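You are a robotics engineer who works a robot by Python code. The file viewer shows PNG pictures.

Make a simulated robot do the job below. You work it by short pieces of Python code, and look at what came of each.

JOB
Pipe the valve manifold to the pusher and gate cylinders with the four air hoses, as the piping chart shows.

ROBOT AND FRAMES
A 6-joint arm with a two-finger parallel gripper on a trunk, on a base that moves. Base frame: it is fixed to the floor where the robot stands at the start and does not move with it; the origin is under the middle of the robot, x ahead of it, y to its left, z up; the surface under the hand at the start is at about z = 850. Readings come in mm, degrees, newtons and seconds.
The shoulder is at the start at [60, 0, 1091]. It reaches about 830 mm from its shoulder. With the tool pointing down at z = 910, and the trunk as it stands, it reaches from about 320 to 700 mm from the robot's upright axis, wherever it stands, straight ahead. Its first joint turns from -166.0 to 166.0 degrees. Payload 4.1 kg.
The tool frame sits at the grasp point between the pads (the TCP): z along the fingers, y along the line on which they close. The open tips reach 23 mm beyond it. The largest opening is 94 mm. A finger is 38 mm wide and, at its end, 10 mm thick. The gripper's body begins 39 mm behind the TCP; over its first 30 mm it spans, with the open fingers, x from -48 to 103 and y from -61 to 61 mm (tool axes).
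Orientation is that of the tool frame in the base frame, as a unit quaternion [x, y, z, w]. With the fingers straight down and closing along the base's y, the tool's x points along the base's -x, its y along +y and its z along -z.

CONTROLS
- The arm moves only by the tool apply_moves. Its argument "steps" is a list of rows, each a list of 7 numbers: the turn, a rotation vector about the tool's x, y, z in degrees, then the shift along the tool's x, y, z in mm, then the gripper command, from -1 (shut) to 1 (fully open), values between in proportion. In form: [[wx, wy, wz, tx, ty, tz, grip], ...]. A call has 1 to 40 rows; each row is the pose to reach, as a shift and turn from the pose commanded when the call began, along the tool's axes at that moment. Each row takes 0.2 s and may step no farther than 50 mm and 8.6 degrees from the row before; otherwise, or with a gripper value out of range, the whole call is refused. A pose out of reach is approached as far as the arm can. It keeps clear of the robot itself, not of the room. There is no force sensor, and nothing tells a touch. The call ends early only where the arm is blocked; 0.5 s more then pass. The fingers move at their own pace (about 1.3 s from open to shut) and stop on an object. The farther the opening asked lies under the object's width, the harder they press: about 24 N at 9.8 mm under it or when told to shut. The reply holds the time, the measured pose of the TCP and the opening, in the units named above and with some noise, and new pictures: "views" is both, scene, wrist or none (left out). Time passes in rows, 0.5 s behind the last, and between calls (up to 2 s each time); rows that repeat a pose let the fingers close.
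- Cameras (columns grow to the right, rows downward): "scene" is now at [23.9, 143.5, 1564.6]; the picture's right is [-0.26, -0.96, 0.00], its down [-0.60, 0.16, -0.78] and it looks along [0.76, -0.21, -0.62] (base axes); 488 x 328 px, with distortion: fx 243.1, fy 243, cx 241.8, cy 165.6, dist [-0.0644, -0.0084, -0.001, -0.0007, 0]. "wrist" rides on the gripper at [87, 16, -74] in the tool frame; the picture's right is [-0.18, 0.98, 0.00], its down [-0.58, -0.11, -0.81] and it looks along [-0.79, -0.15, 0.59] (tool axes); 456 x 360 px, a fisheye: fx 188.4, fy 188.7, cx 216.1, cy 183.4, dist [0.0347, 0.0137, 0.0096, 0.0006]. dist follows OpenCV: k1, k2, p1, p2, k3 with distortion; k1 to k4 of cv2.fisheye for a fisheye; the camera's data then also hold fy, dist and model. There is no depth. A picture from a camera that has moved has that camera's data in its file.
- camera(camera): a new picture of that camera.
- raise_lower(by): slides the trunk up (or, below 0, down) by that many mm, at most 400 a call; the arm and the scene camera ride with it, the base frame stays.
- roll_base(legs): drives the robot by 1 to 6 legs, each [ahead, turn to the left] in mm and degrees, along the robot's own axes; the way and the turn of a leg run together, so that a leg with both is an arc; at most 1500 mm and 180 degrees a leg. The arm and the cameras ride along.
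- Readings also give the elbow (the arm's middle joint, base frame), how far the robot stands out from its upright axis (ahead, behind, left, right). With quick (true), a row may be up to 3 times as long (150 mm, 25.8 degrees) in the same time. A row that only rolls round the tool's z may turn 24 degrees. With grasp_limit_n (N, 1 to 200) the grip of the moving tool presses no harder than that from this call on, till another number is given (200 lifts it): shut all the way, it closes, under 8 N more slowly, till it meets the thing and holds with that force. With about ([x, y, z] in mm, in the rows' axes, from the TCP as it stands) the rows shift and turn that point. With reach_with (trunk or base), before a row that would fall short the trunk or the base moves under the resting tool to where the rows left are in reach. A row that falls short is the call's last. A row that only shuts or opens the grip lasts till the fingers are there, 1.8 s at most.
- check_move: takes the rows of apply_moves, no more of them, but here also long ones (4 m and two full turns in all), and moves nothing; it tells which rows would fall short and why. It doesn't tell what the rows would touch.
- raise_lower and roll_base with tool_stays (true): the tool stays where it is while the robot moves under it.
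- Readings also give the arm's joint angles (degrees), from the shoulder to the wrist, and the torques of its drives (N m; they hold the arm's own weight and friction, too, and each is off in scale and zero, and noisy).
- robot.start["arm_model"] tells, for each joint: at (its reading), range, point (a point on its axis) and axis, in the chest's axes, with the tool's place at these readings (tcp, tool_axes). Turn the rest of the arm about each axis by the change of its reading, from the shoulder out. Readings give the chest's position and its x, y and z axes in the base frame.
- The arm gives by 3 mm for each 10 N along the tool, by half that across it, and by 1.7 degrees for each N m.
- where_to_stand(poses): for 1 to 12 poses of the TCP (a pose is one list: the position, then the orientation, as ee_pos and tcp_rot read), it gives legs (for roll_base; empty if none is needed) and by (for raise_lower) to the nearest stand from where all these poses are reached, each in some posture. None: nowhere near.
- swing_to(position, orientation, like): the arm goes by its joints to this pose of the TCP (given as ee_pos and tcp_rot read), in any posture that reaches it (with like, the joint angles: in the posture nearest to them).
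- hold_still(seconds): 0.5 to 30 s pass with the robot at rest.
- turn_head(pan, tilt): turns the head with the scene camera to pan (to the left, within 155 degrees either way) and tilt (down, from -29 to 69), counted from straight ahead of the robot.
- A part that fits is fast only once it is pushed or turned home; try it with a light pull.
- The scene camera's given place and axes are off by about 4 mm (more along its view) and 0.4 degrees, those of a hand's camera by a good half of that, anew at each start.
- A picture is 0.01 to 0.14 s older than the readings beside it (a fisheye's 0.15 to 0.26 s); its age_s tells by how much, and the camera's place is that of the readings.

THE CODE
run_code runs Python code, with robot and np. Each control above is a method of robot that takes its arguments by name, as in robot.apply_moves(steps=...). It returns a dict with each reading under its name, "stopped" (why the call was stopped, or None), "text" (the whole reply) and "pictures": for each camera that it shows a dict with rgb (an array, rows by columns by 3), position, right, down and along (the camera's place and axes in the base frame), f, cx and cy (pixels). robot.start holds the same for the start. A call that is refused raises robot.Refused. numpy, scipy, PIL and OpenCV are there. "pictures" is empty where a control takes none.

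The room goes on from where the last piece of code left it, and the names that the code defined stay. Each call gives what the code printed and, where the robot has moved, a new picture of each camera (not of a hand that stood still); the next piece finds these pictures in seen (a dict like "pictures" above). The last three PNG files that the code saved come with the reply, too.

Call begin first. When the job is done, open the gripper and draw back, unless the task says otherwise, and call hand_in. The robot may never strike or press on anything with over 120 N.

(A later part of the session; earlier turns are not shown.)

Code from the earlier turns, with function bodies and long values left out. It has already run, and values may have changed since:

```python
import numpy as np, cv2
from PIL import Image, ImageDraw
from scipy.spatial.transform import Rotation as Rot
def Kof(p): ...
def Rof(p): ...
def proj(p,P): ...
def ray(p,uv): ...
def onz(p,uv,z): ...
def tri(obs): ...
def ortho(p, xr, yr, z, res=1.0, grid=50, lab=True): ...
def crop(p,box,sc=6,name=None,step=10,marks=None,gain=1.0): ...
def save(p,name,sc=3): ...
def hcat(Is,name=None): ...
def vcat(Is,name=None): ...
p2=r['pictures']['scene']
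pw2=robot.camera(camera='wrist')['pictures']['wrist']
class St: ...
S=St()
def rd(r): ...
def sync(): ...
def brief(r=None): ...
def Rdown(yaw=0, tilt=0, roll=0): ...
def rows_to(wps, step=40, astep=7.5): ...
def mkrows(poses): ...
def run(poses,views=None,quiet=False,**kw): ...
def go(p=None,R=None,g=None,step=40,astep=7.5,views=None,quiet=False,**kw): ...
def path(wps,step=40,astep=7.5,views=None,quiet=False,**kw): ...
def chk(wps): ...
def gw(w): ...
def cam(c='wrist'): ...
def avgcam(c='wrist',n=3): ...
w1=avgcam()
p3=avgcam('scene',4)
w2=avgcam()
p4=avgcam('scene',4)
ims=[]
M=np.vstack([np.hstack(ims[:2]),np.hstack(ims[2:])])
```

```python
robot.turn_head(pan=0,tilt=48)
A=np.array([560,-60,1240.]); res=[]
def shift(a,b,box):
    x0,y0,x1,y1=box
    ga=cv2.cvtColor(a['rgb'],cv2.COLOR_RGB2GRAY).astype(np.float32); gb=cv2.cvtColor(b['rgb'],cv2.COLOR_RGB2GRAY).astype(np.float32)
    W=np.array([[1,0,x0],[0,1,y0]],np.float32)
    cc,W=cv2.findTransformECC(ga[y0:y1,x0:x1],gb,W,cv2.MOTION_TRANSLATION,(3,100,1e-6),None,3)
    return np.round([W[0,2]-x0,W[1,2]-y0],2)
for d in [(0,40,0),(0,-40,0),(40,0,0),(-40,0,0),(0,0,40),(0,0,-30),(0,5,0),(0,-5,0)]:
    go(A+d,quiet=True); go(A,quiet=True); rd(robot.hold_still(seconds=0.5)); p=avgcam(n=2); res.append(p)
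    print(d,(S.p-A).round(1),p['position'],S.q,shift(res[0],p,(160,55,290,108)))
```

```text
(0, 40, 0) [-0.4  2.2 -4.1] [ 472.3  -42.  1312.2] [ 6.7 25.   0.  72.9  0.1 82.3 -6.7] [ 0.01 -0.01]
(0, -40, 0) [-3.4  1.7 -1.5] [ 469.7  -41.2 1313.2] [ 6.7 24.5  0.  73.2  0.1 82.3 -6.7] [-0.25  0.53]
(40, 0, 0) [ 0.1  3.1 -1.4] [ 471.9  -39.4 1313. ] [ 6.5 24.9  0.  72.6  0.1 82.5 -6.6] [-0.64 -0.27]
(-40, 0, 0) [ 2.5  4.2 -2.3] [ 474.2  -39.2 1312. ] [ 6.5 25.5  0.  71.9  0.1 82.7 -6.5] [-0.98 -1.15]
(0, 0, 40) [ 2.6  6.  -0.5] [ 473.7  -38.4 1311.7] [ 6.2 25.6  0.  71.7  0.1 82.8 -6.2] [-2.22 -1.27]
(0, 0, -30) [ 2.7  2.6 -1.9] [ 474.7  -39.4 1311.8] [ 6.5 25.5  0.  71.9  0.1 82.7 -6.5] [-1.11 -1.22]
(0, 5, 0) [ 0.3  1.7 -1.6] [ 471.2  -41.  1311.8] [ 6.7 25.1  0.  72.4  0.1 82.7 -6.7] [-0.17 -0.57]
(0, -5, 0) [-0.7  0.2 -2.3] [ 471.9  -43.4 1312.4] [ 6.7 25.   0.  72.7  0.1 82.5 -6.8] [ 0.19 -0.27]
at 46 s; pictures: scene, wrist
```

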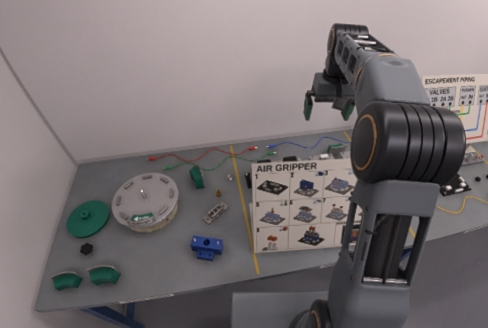

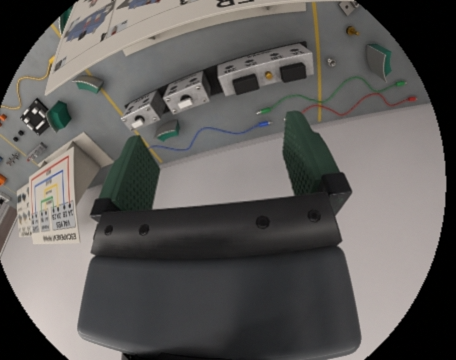

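```python
am=robot.start['arm_model']
def fk(q,allpts=False):
    R=np.eye(3); t=np.zeros(3); pts=[]; axs=[]
    for i in range(7):
        a=np.array(am['axis'][i],float); p=np.array(am['point'][i],float)
        pts.append(R@p+t); axs.append(R@a)
        if np.linalg.norm(a)<.5: continue
        Ri=Rot.from_rotvec(a/np.linalg.norm(a)*np.radians(q[i]-am['at'][i])).as_matrix()
        t=t+R@(p-Ri@p); R=R@Ri
    P=R@np.array(am['tcp'])+t; Q=R@np.array(am['tool_axes']).T
    return (P,Q,pts,axs) if allpts else (P,Q)
def tst(d,n=1):
    run([(S.cp+np.array(d,float)*(i+1)/n,S.cR,S.grip) for i in range(n)],quiet=True); r=rd(robot.hold_still(seconds=0.5)); p=avgcam(n=2)
    print(d,'cmd',(S.cp-A).round(1),'ee',(S.p-A).round(1),'fk',(fk(S.q)[0]+[0,0,1153.3]-A).round(1),'ch',r['chest position'],shift(res[0],p,(160,55,290,108)))
for d in [(0,0,0)]*4+[(0,1,0)]*4+[(0,-1,0)]*4+[(1,0,0)]*3+[(-1,0,0)]*3: tst(d)
```

```text
(0, 0, 0) cmd [0. 0. 0.] ee [-0.7  0.2 -2.3] fk [-0.6  1.7 -5.3] ch [-0.6, -0.6, 1156.6] [ 0.13 -0.25]
(0, 0, 0) cmd [0. 0. 0.] ee [-0.7  0.2 -2.3] fk [-0.6  1.7 -5.3] ch [-0.6, -0.6, 1156.6] [ 0.12 -0.24]
(0, 0, 0) cmd [0. 0. 0.] ee [-0.7  0.2 -2.3] fk [-0.6  1.7 -5.3] ch [-0.6, -0.6, 1156.6] [ 0.15 -0.22]
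(0, 0, 0) cmd [0. 0. 0.] ee [-0.7  0.2 -2.3] fk [-0.6  1.7 -5.3] ch [-0.6, -0.6, 1156.6] [ 0.14 -0.24]
(0, 1, 0) cmd [0. 1. 0.] ee [-0.7  0.2 -2.3] fk [-0.6  1.7 -5.3] ch [-0.6, -0.6, 1156.6] [ 0.15 -0.23]
(0, 1, 0) cmd [0. 2. 0.] ee [-1.5  2.3 -1.3] fk [-1.6  2.7 -3.8] ch [-0.6, -0.7, 1156.6] [-0.27  0.06]
(0, 1, 0) cmd [0. 3. 0.] ee [-1.3  2.8 -1.4] fk [-1.5  3.6 -4.4] ch [-0.6, -0.6, 1156.6] [-0.91  0.33]
(0, 1, 0) cmd [0. 4. 0.] ee [-0.9  5.9 -1.9] fk [-1.3  5.3 -5. ] ch [-0.6, -0.6, 1156.6] [-1.57  0.43]
(0, -1, 0) cmd [0. 3. 0.] ee [-1.7  4.8 -1.8] fk [-1.4  4.4 -5. ] ch [-0.6, -0.6, 1156.6] [-1.19  0.38]
(0, -1, 0) cmd [0. 2. 0.] ee [-0.4  3.1 -2.5] fk [-1.2  3.5 -4.4] ch [-0.6, -0.6, 1156.6] [-0.72  0.3 ]
(0, -1, 0) cmd [0. 1. 0.] ee [-1.1  2.3 -1.2] fk [-1.2  2.7 -3.2] ch [-0.6, -0.6, 1156.6] [-0.33  0.  ]
(0, -1, 0) cmd [0. 0. 0.] ee [-1.4  1.5 -0.6] fk [-1.2  1.8 -4.1] ch [-0.6, -0.6, 1156.6] [ 0.12 -0.01]
(1, 0, 0) cmd [1. 0. 0.] ee [ 0.7  2.1 -2. ] fk [-0.3  1.7 -4.1] ch [-0.6, -0.6, 1156.6] [-0.05 -0.4 ]
(1, 0, 0) cmd [2. 0. 0.] ee [ 1.3  1.1 -2.9] fk [ 0.6  1.6 -5.3] ch [-0.6, -0.6, 1156.6] [-0.13 -0.63]
(1, 0, 0) cmd [3. 0. 0.] ee [ 1.4  1.2 -2.4] fk [ 1.6  1.4 -5.3] ch [-0.6, -0.6, 1156.6] [-0.25 -1.02]
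(-1, 0, 0) cmd [2. 0. 0.] ee [ 1.9  2.  -1.3] fk [ 1.9  1.4 -4.1] ch [-0.6, -0.6, 1156.6] [-0.25 -1.21]
(-1, 0, 0) cmd [1. 0. 0.] ee [ 0.2  2.  -1. ] fk [ 0.2  1.6 -4.4] ch [-0.6, -0.6, 1156.6] [-0.17 -0.56]
(-1, 0, 0) cmd [0. 0. 0.] ee [-1.1  3.3 -2.2] fk [-1.2  1.8 -4.1] ch [-0.6, -0.6, 1156.6] [-0.1  -0.09]
at 63 s; pictures: scene, wrist
```

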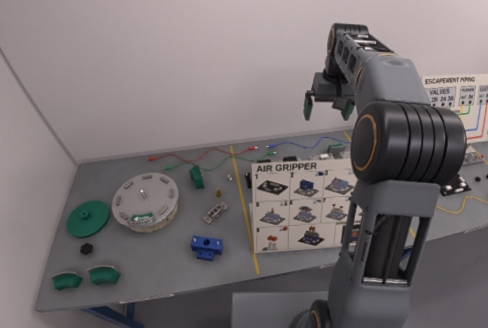

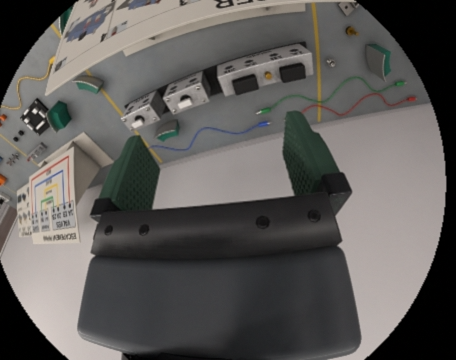

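```python
chk([((450,200,1260),Rdown(0)),((450,250,1260),Rdown(90)),((450,250,1260),Rdown(175))])
go((450,200,1280),Rdown(0),quiet=True)
go((450,250,1280),Rdown(90),astep=8)
robot.turn_head(pan=10,tilt=35); p=avgcam('scene'); save(p,'a.png',4); ps_side=p; print(proj(p,[S.p,S.p+S.R.apply([87,16,-74]),S.p+S.R.apply([0,0,-177])]))
go((450,250,1280),Rdown(178),astep=8)
w=avgcam(); save(w,'b.png',3); wback=w
```

```text
every row is in reach
t 67.6 pos [447.7, 252.0, 1278.3] err [-2.3  2.  -1.7] rerr [ 0.2 -0.1 -0.2] w 94.1 q [-32.9, 16.5, 0.0, 77.7, 0.0, 85.6, -57.2] stopped None
[[243.52768669 186.52262867]
 [285.20858351 168.12693301]
 [243.98160315 113.64907555]]
t 71.4 pos [449.9, 251.0, 1279.7] err [-0.1  1.  -0.3] rerr [ 0.1 -0.1  0.1] w 94.1 q [-32.7, 16.7, 0.0, 77.5, 0.1, 85.8, -145.3] stopped None
at 71 s; pictures: scene, wrist, a.png, b.png
```

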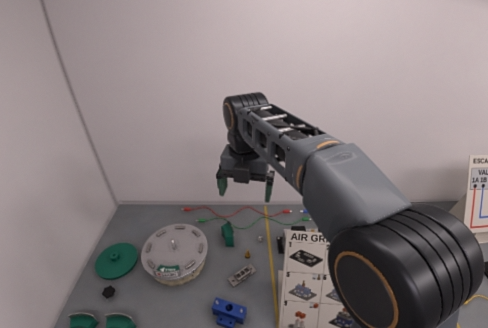

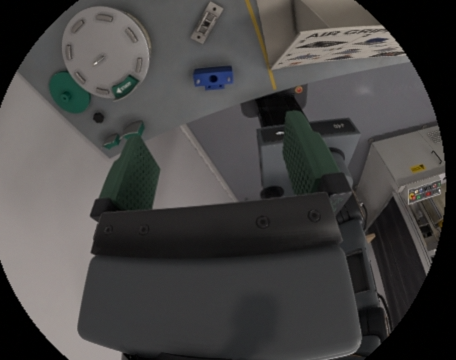

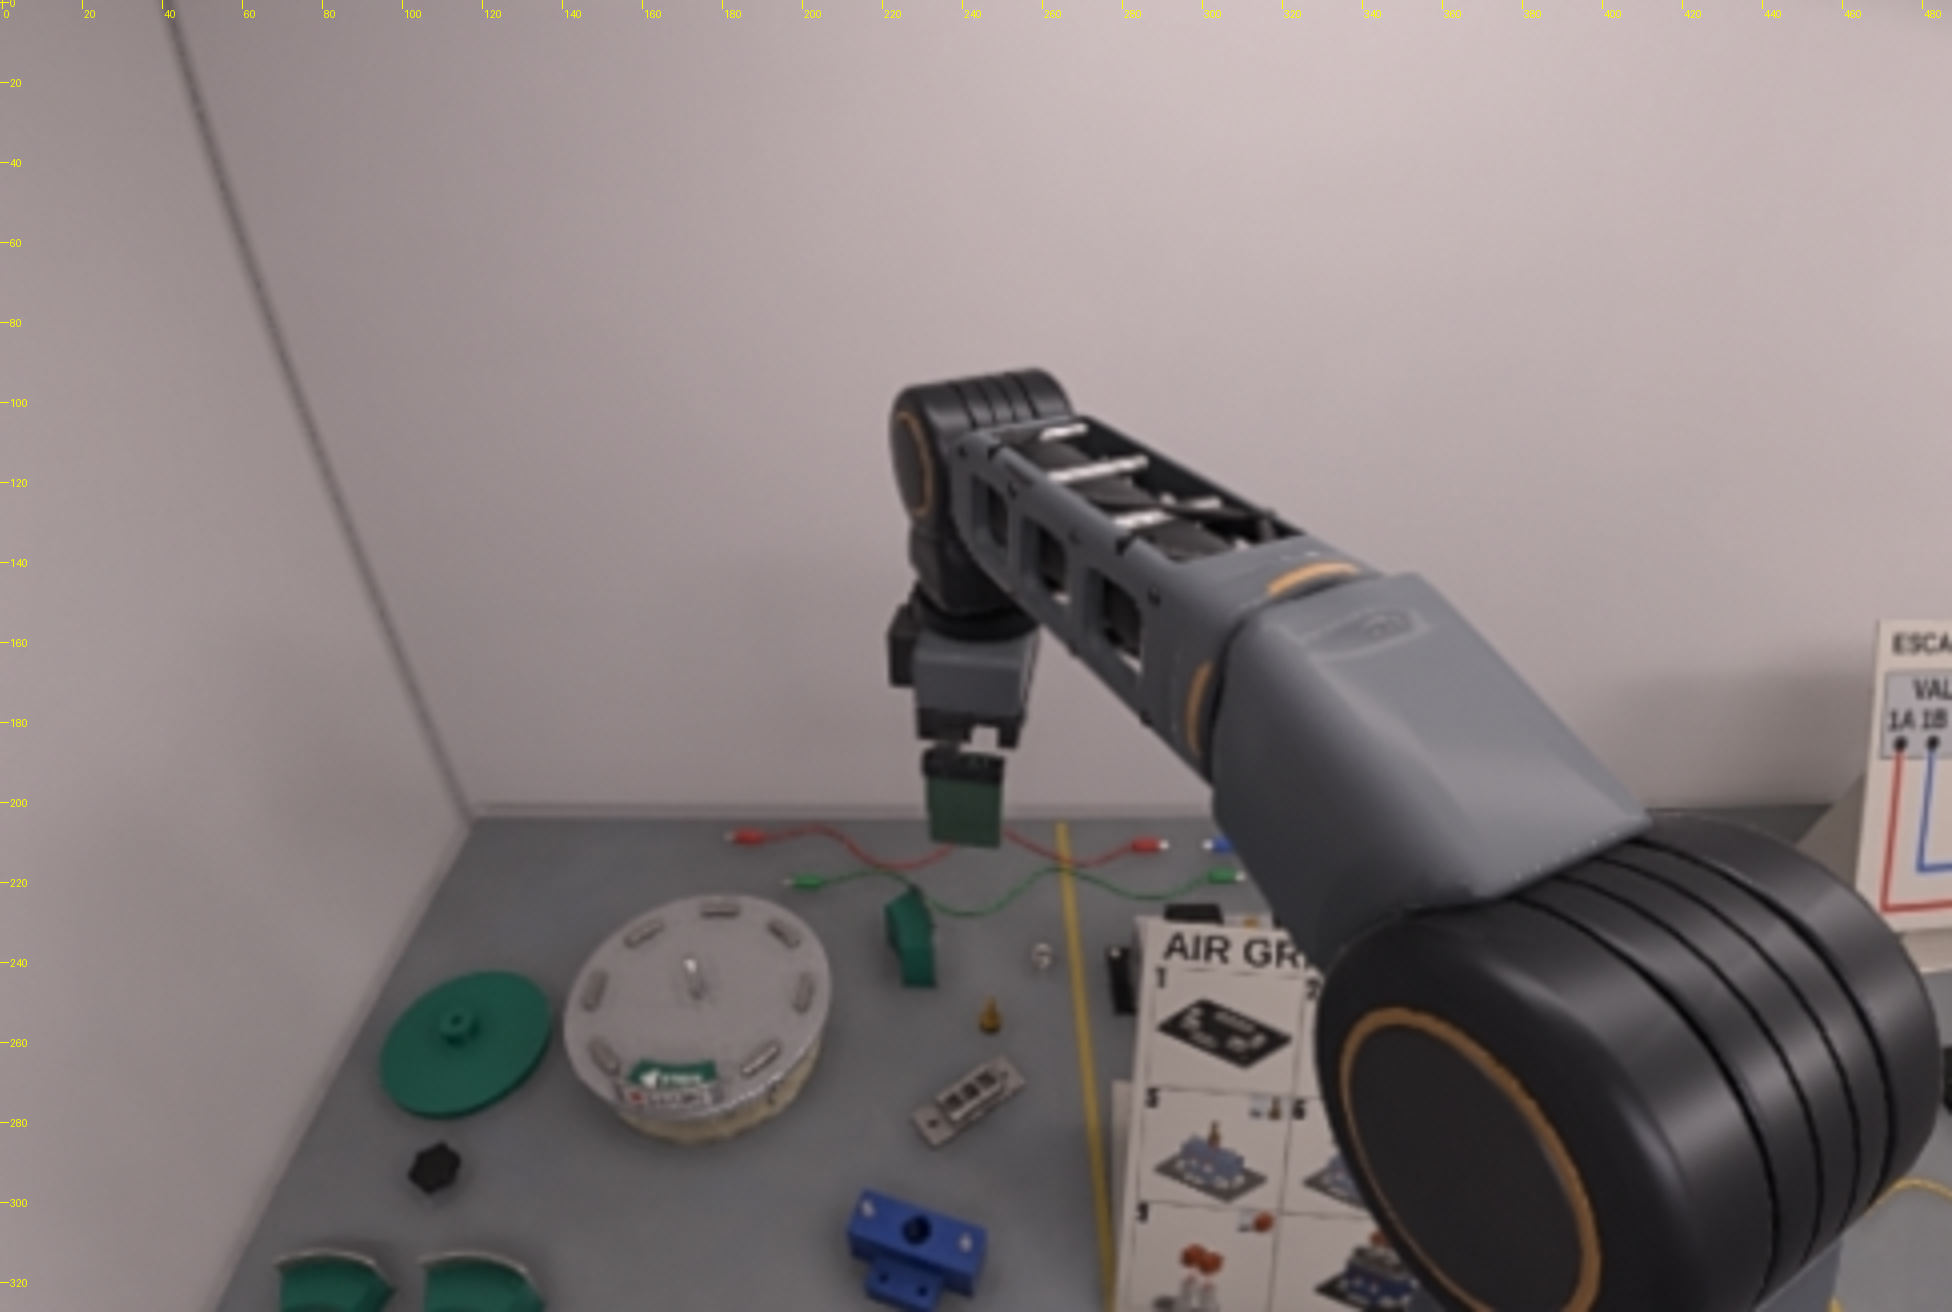

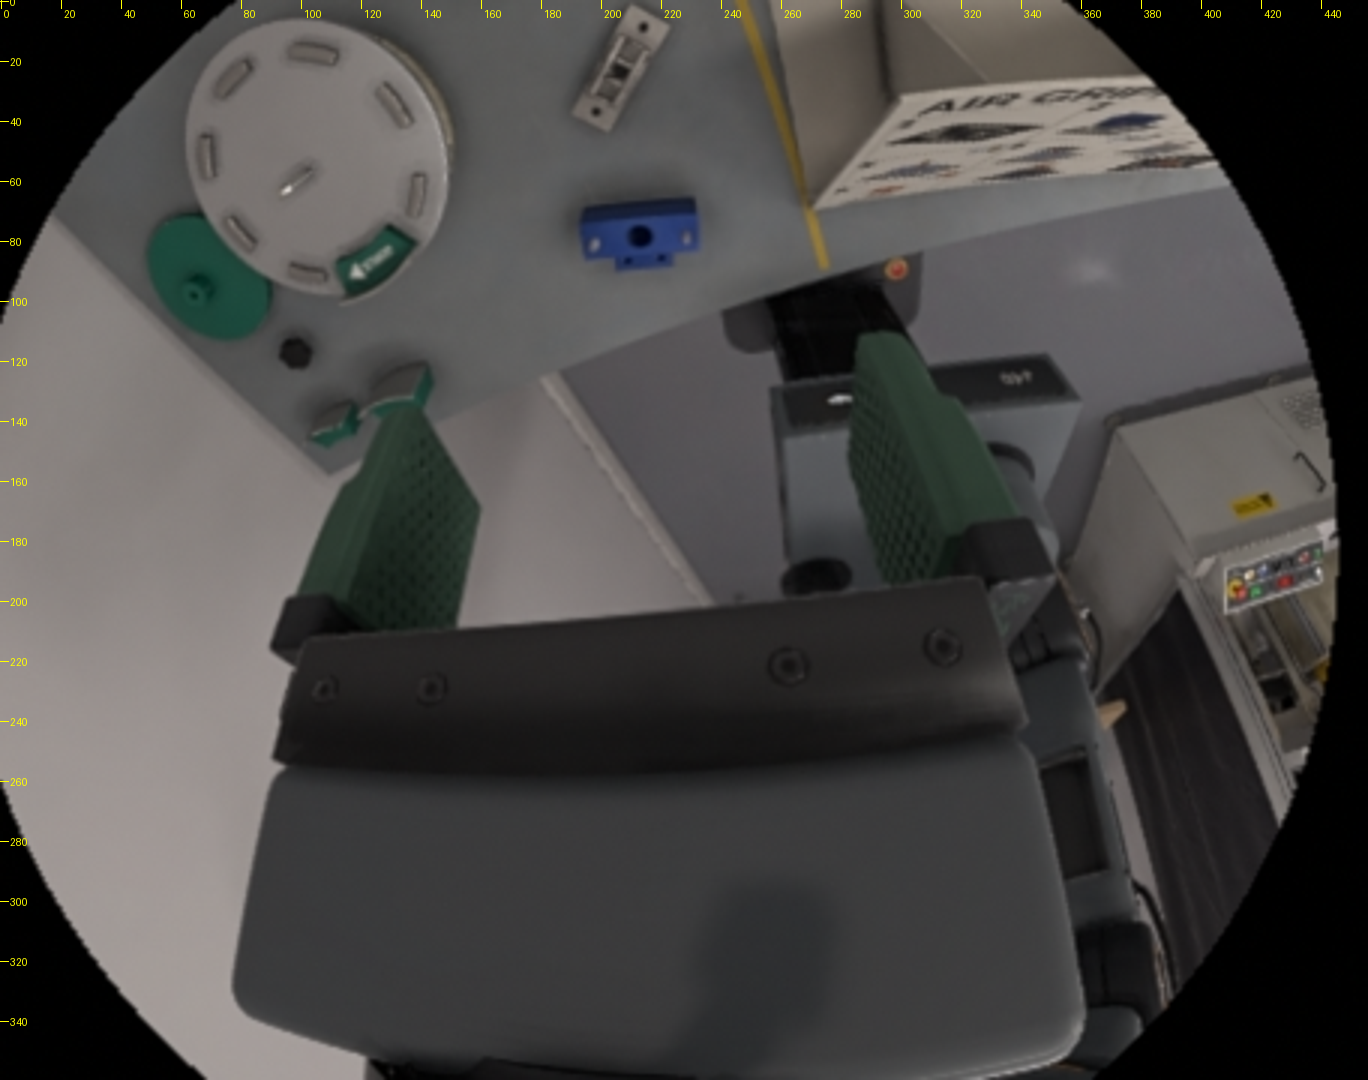

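```python
X,e=tri([(p2,(223,310.5)),(wback,(259.5,144.5))]); print('plat top',X.round(1),e)
def onplane(p,uv,n,d):
    D=ray(p,uv); c=np.array(p['position'],float); n=np.array(n,float); return c+D*((d-c@n)/(D@n))[:,None]
print(onplane(wback,[(256,128.5),(348.5,117.5),(360,132.5)],(1,0,0),X[0]).round())
for xc in (80,110,140): print(xc,onplane(wback,[(261,126),(255,99),(302,112),(294,96)],(1,0,0),xc).round())
for n,obs in [('TL',[(p2,(234,176.5)),(pw2,(428.3,159.3)),(wback,(299.5,31.3)),(ps_side,(283.8,229))]),('BL',[(p2,(243,266.5)),(pw2,(382,38.5)),(wback,(270.7,69))]),('TR',[(p2,(371.7,160)),(pw2,(229.6,190.3)),(w2,(73,79.3))])]:
    X,e=tri(obs); print(n,X.round(1),e)
crop(wback,(230,70,380,210),8,'a.png',gain=1.8)
```

```text
plat top [177.7 190.2 973.9] [[-0.1, 0.0], [0.1, -0.0]]
[[ 178.  189.  902.]
 [ 178. -119.  896.]
 [ 178. -120.  970.]]
80 [[ 80. 157. 768.]
 [ 80. 148. 555.]
 [ 80. -29. 707.]
 [ 80. -37. 571.]]
110 [[110. 162. 807.]
 [110. 153. 608.]
 [110. -11. 750.]
 [110. -19. 622.]]
140 [[140. 167. 845.]
 [140. 159. 661.]
 [140.   6. 792.]
 [140.  -1. 674.]]
TL [ 481.9  143.1 1110.8] [[-1.0, 0.3], [-1.5, 2.1], [-0.8, 2.2], [0.6, 0.8]]
BL [329.2 129.  852.3] [[-0.4, 0.3], [-2.3, 2.5], [-0.5, 2.5]]
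TR [ 498.1 -276.6 1118.2] [[0.4, 1.7], [0.8, 2.3], [0.2, 1.3]]
at 71 s; pictures: a.png
```

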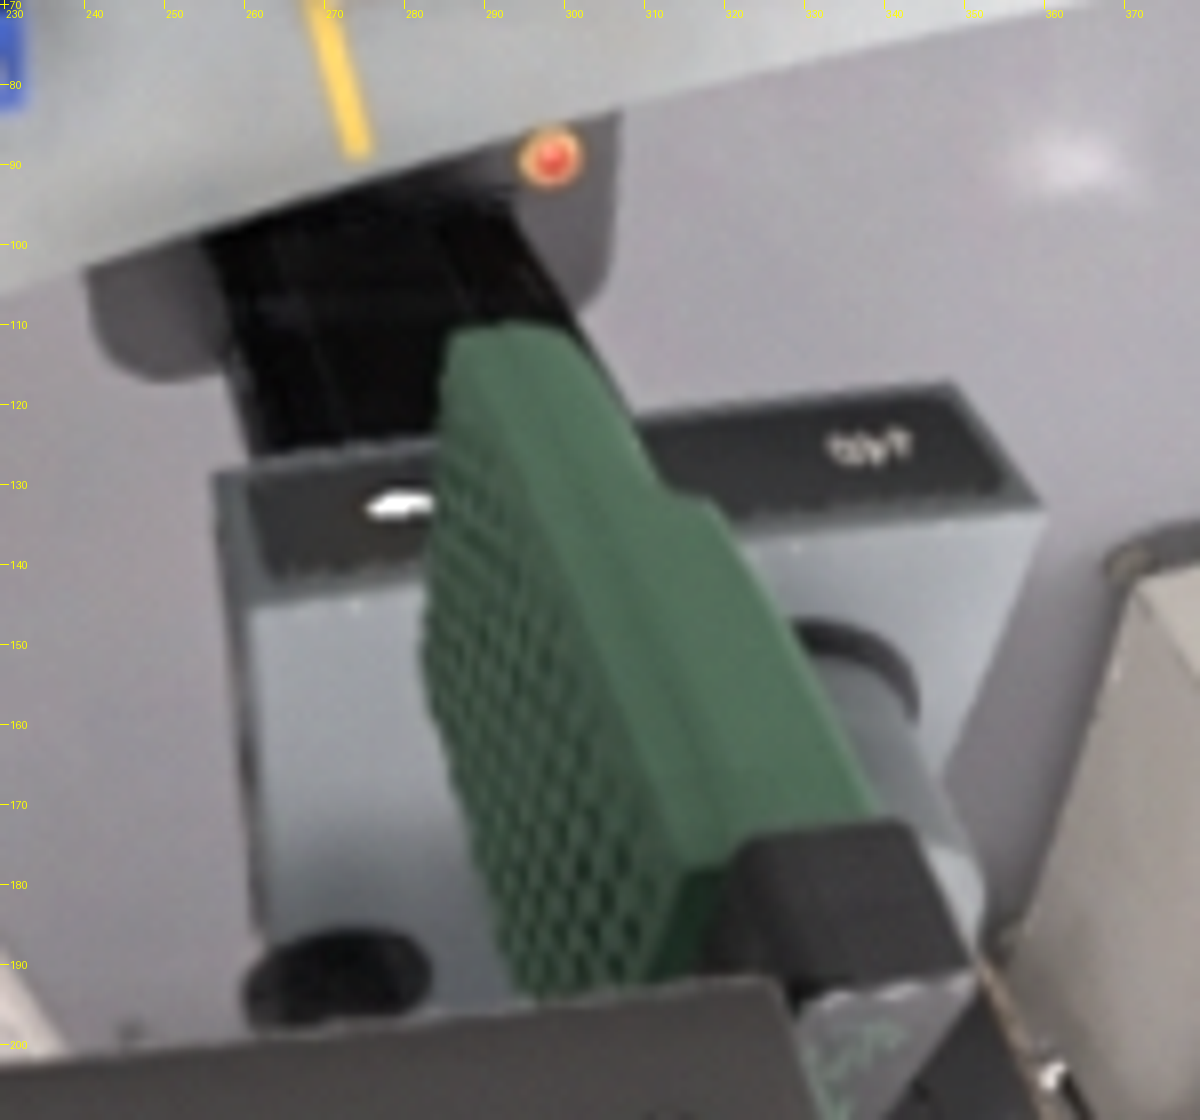

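```python
go((450,250,1280),Rdown(90),astep=8,quiet=True); go((430,150,1280),Rdown(0),astep=8)
robot.turn_head(pan=-155,tilt=25); pa=avgcam('scene',4)
robot.turn_head(pan=-110,tilt=25); pb=avgcam('scene',4)
crop(pa,(160,90,420,290),7,'a.png')
crop(pb,(180,120,320,300),8,'b.png')
ortho(pa,(-2600,-1200),(-1200,700),880,1.25,100).save('c.png')
```

```text
t 76.8 pos [429.8, 151.9, 1279.9] err [-0.2  1.9 -0.1] rerr [0.  0.  0.1] w 94.1 q [-22.3, 4.6, 0.0, 92.8, 0.0, 82.5, 22.4] stopped None
at 81 s; pictures: scene, wrist, a.png, b.png, c.png
```

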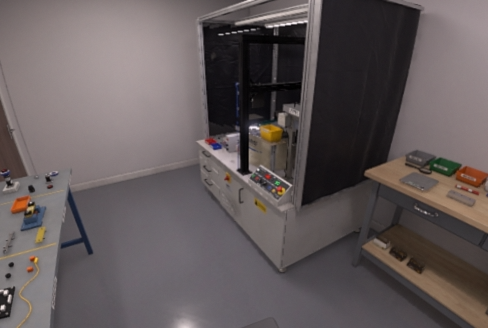

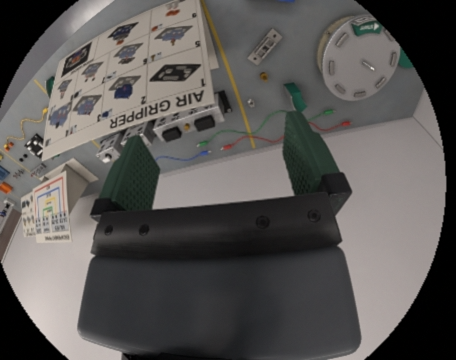

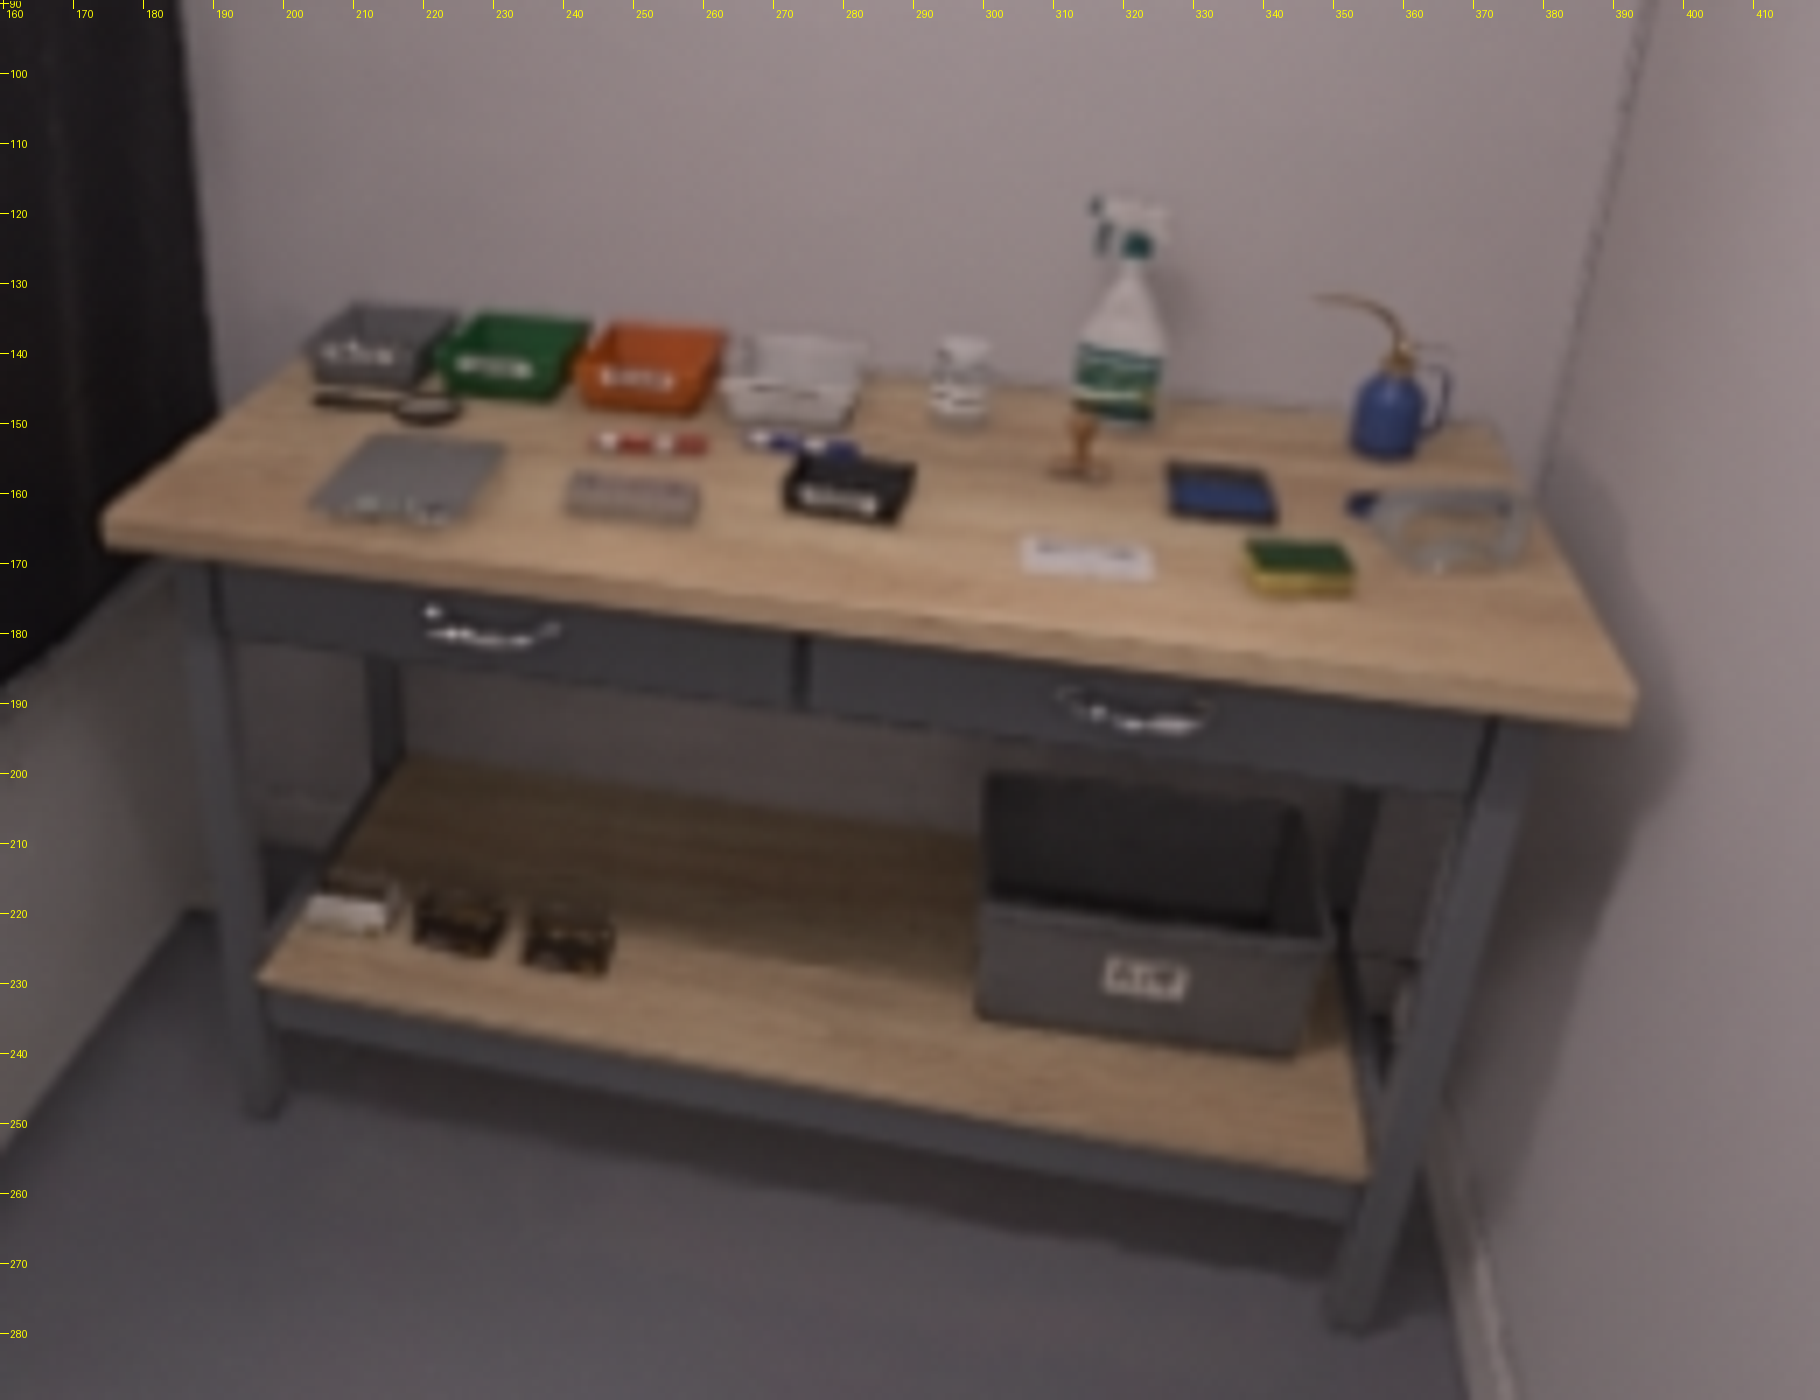

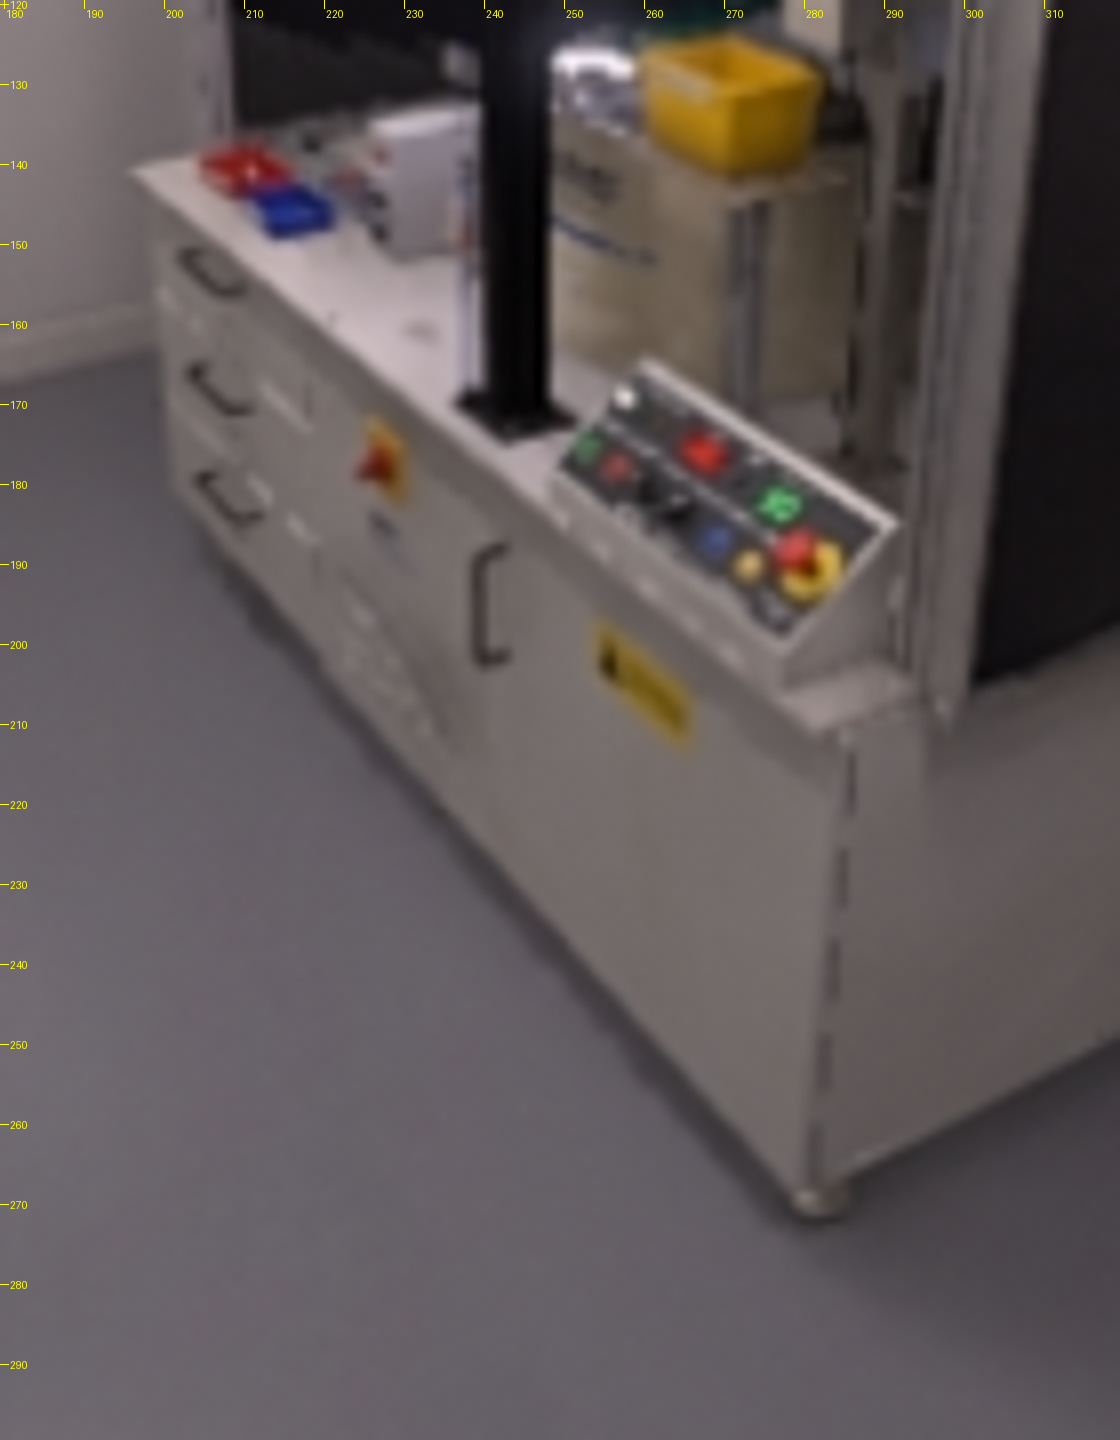

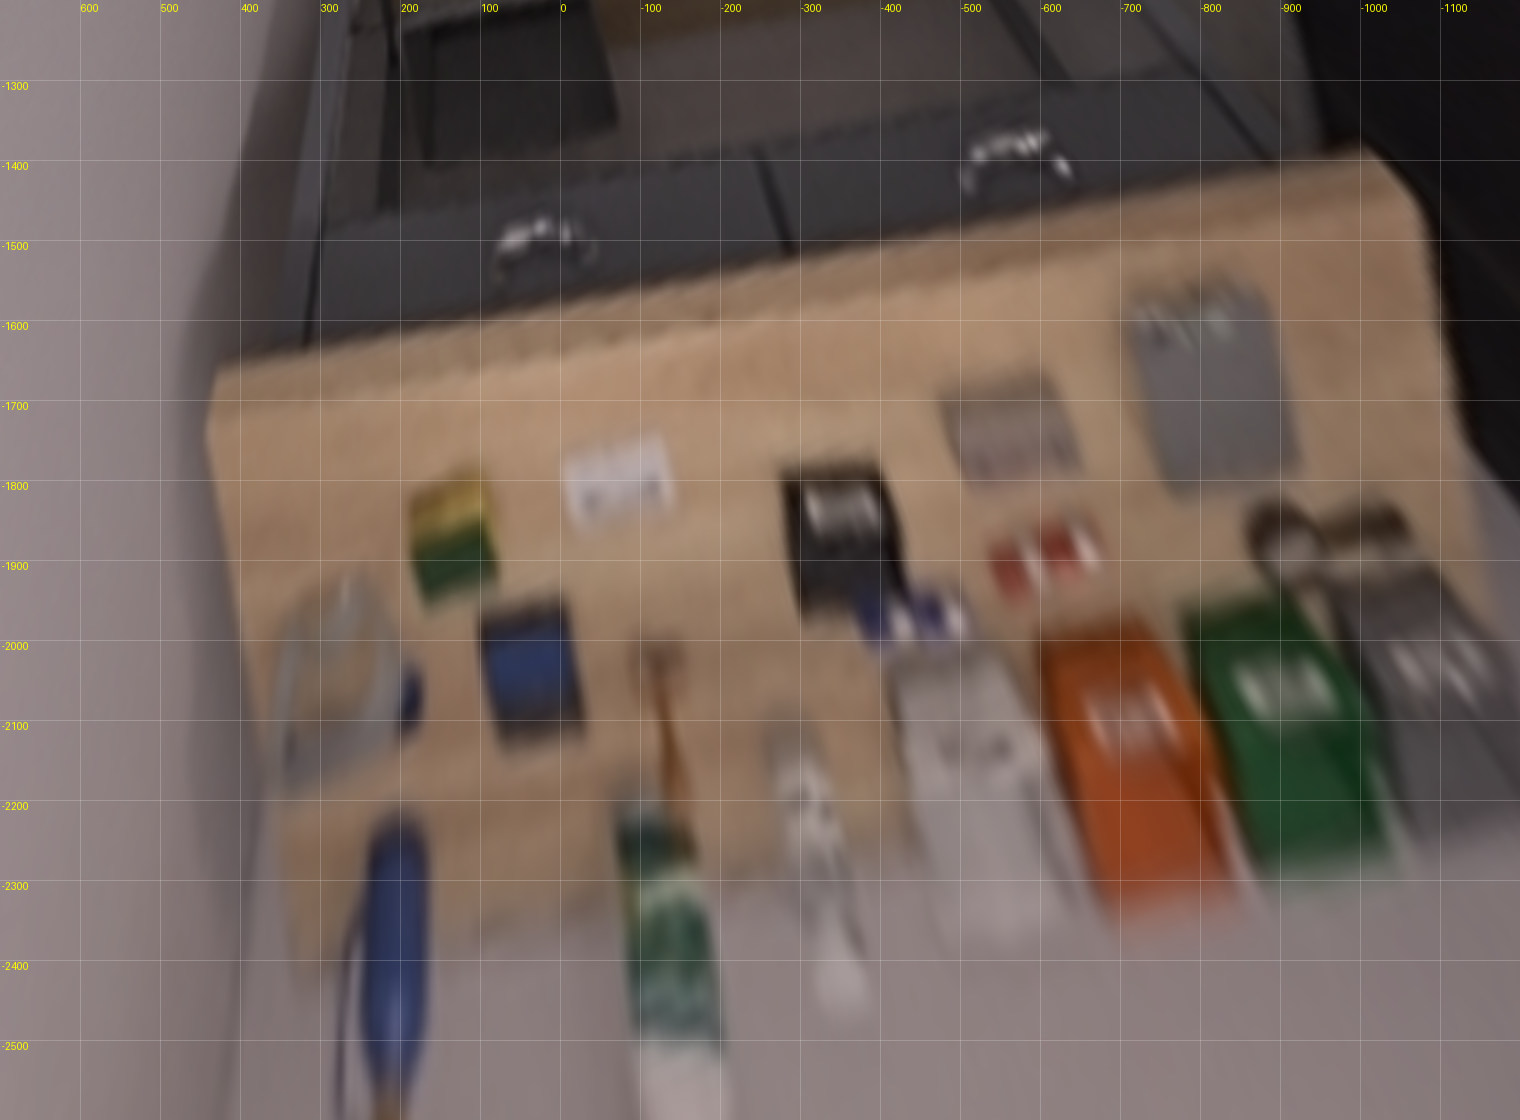

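```python
robot.turn_head(pan=-5,tilt=48)
Rc=Rdown(93.4,0,-30); zc=Rc.apply([0,0,1]); top=np.array([491,-68,1113.]); print(zc)
chk([((480,-68,1250),Rdown(93.4)),(top-60*zc,Rc),(top+25*zc,Rc),(top+25*zc+[0,0,80],Rc),(top+25*zc+[-60,0,100],Rc)])
go((480,-68,1250),Rdown(93.4),quiet=True)
go(top-60*zc,Rc,g=gw(60),step=20,astep=5)
wc1=avgcam(); pc1=avgcam('scene')
e=Rot.from_euler('z',3.4,degrees=True).apply([0,1,0])
pts=[top+e*t for t in np.linspace(-210,210,22)]
crop(wc1,(0,0,456,360),3,'a.png',20,proj(wc1,pts)); crop(pc1,(200,80,420,280),6,'b.png',20,proj(pc1,pts))
```

```text
[-0.49911991 -0.02965319 -0.8660254 ]
every row is in reach
t 88.2 pos [520.0, -65.1, 1162.9] err [-0.9  1.1 -2.1] rerr [ 0.1  0.1 -0.3] w 59.9 q [6.2, 37.6, 0.0, 69.7, -5.0, 102.2, -99.7] stopped None
at 88 s; pictures: scene, wrist, a.png, b.png
```

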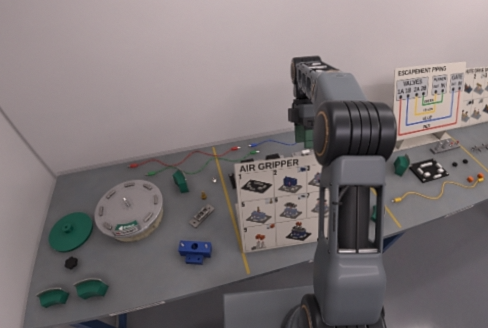

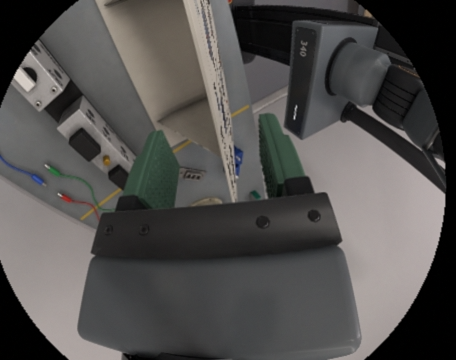

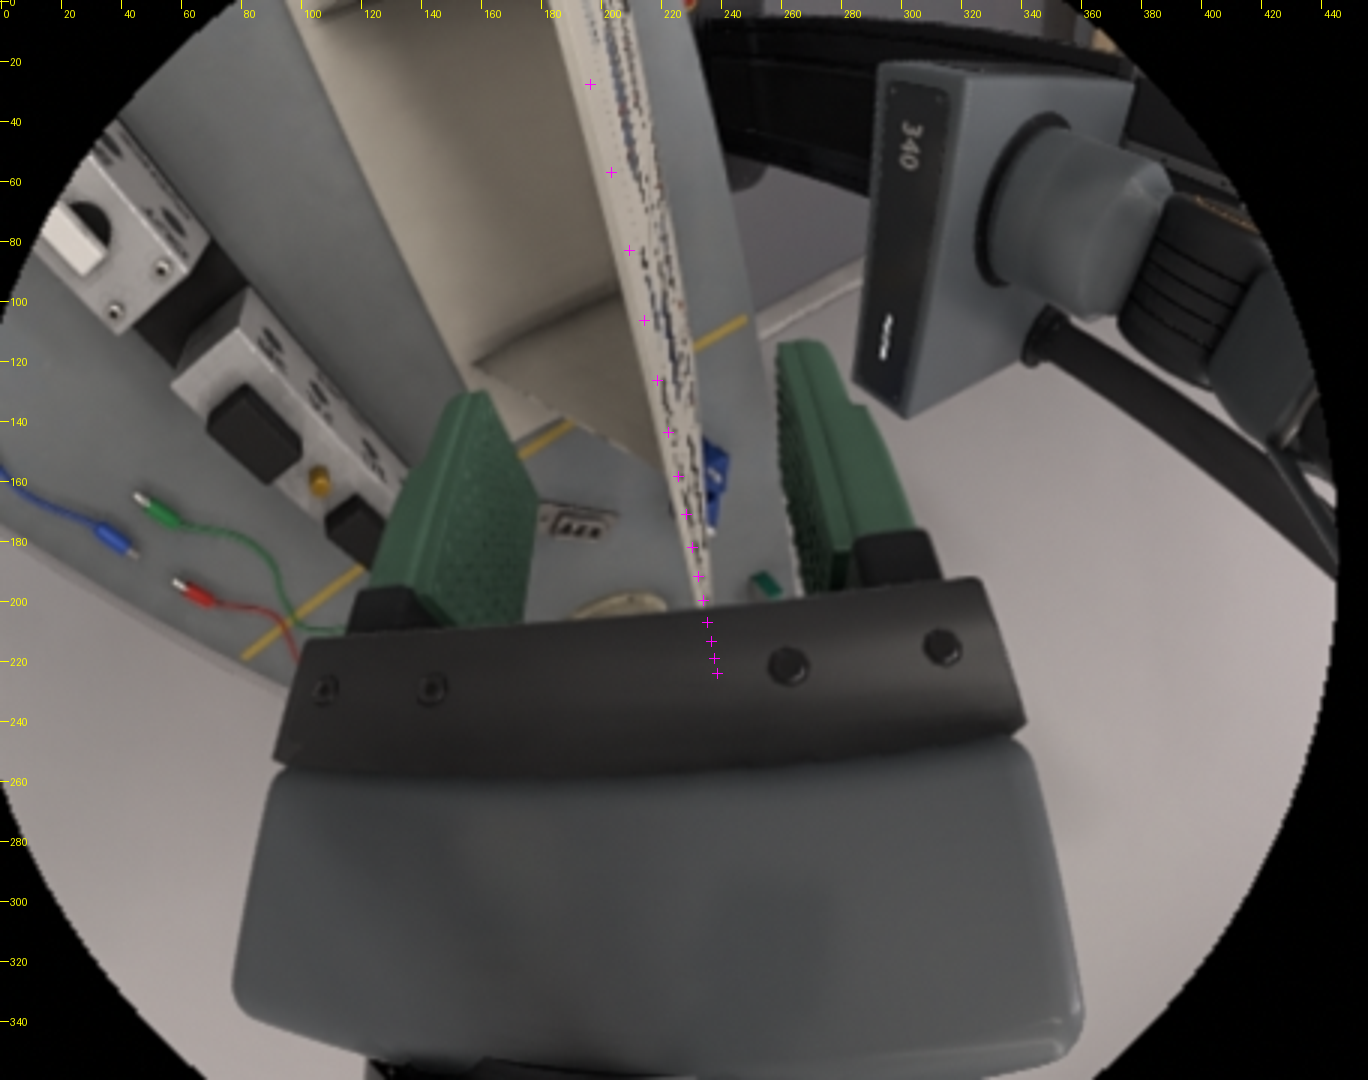

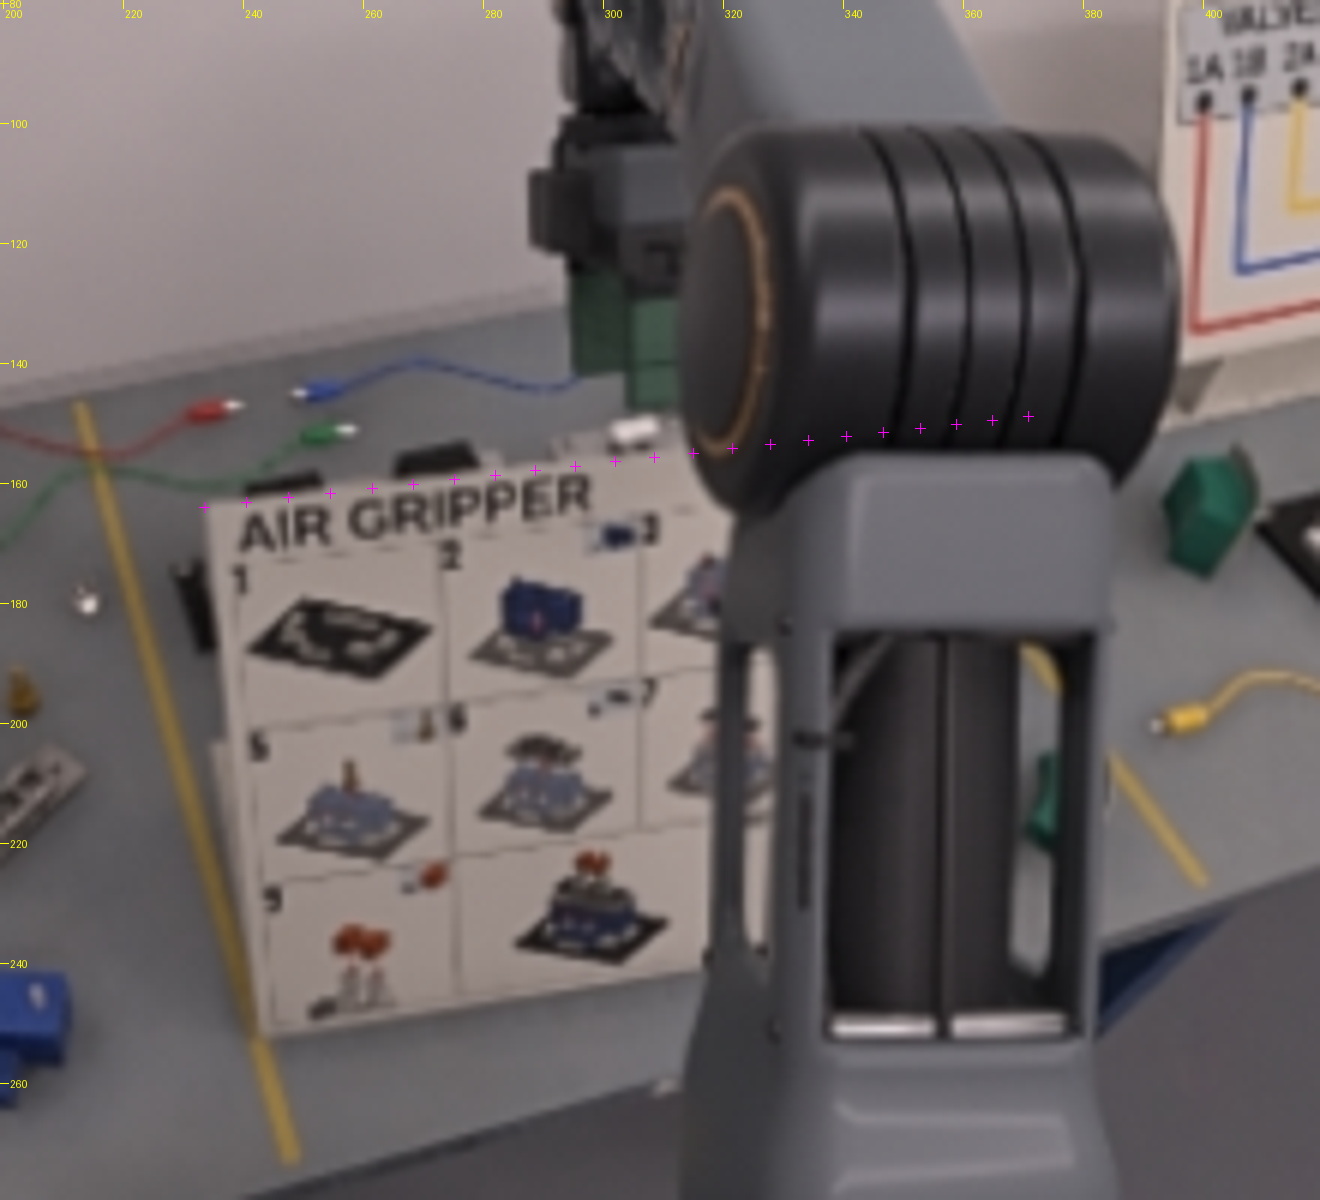

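```python
yc=Rc.apply([0,1,0]); G=top+24*zc-2.5*yc
go(G-10*zc,Rc,step=15,quiet=True); go(G,Rc,step=4)
def tq(n=4):
    T=[rd(robot.hold_still(seconds=0.5))['joint torques'] for i in range(n)]; return np.mean(T,0).round(2)
print(tq()); wa=avgcam(n=1)
go(g=gw(14),quiet=True); go(g=-1); print(tq(),S.w); wb=avgcam(n=1)
go(G+[0,0,12],step=3); print(tq(),S.w); wc=avgcam(n=1)
hcat([save(w,None,2) for w in (wa,wb,wc)],'a.png')
```

```text
t 90.6 pos [479.7, -65.5, 1090.1] err [-1.5  3.1 -0.9] rerr [ 0.2  0.  -0.1] w 59.9 q [6.9, 34.6, 0.0, 87.8, -5.1, 87.1, -98.9] stopped None
[  0.25 -17.99  -0.7   -6.86  -0.08   0.55  -0.06]
t 94.2 pos [479.5, -66.0, 1090.5] err [-1.7  2.6 -0.5] rerr [ 0.1 -0.1 -0.2] w 3.1 q [6.9, 34.6, 0.0, 87.7, -5.2, 87.3, -98.9] stopped None
[ -0.27 -17.46  -0.75  -6.48   0.2    0.44  -0.11] 3.1
t 97.2 pos [479.4, -66.1, 1102.2] err [-1.8  2.5 -0.8] rerr [ 0.2  0.  -0.3] w 3.1 q [6.9, 33.6, 0.0, 87.1, -5.1, 88.8, -99.2] stopped None
[  0.24 -18.99  -0.71  -7.44  -0.12   0.89  -0.07] 3.1
at 99 s; pictures: scene, wrist
```

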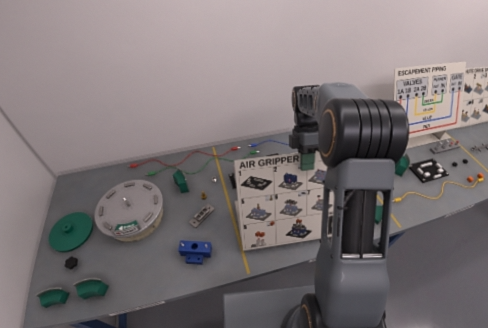

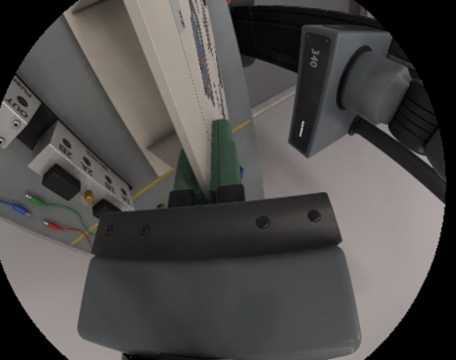

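```python
G0=G.copy()
go(G+[-5,0,75],step=8); print(tq(),S.w); wd=avgcam(n=1)
vcat([hcat([save(w,None,2) for w in (wa,wb)]),hcat([save(w,None,2) for w in (wc,wd)])],'a.png')
p=avgcam('scene'); crop(p,(200,80,420,280),6,'b.png',20)
```

```text
t 101.1 pos [476.5, -67.1, 1162.4] err [ 0.3  1.5 -3.6] rerr [ 0.2 -0.1 -0.3] w 3.1 q [7.0, 28.8, 0.0, 83.5, -5.1, 97.0, -100.0] stopped None
[  0.18 -18.29  -0.76  -7.77  -0.13   0.9   -0.08] 3.1
at 103 s; pictures: scene, wrist, a.png, b.png
```

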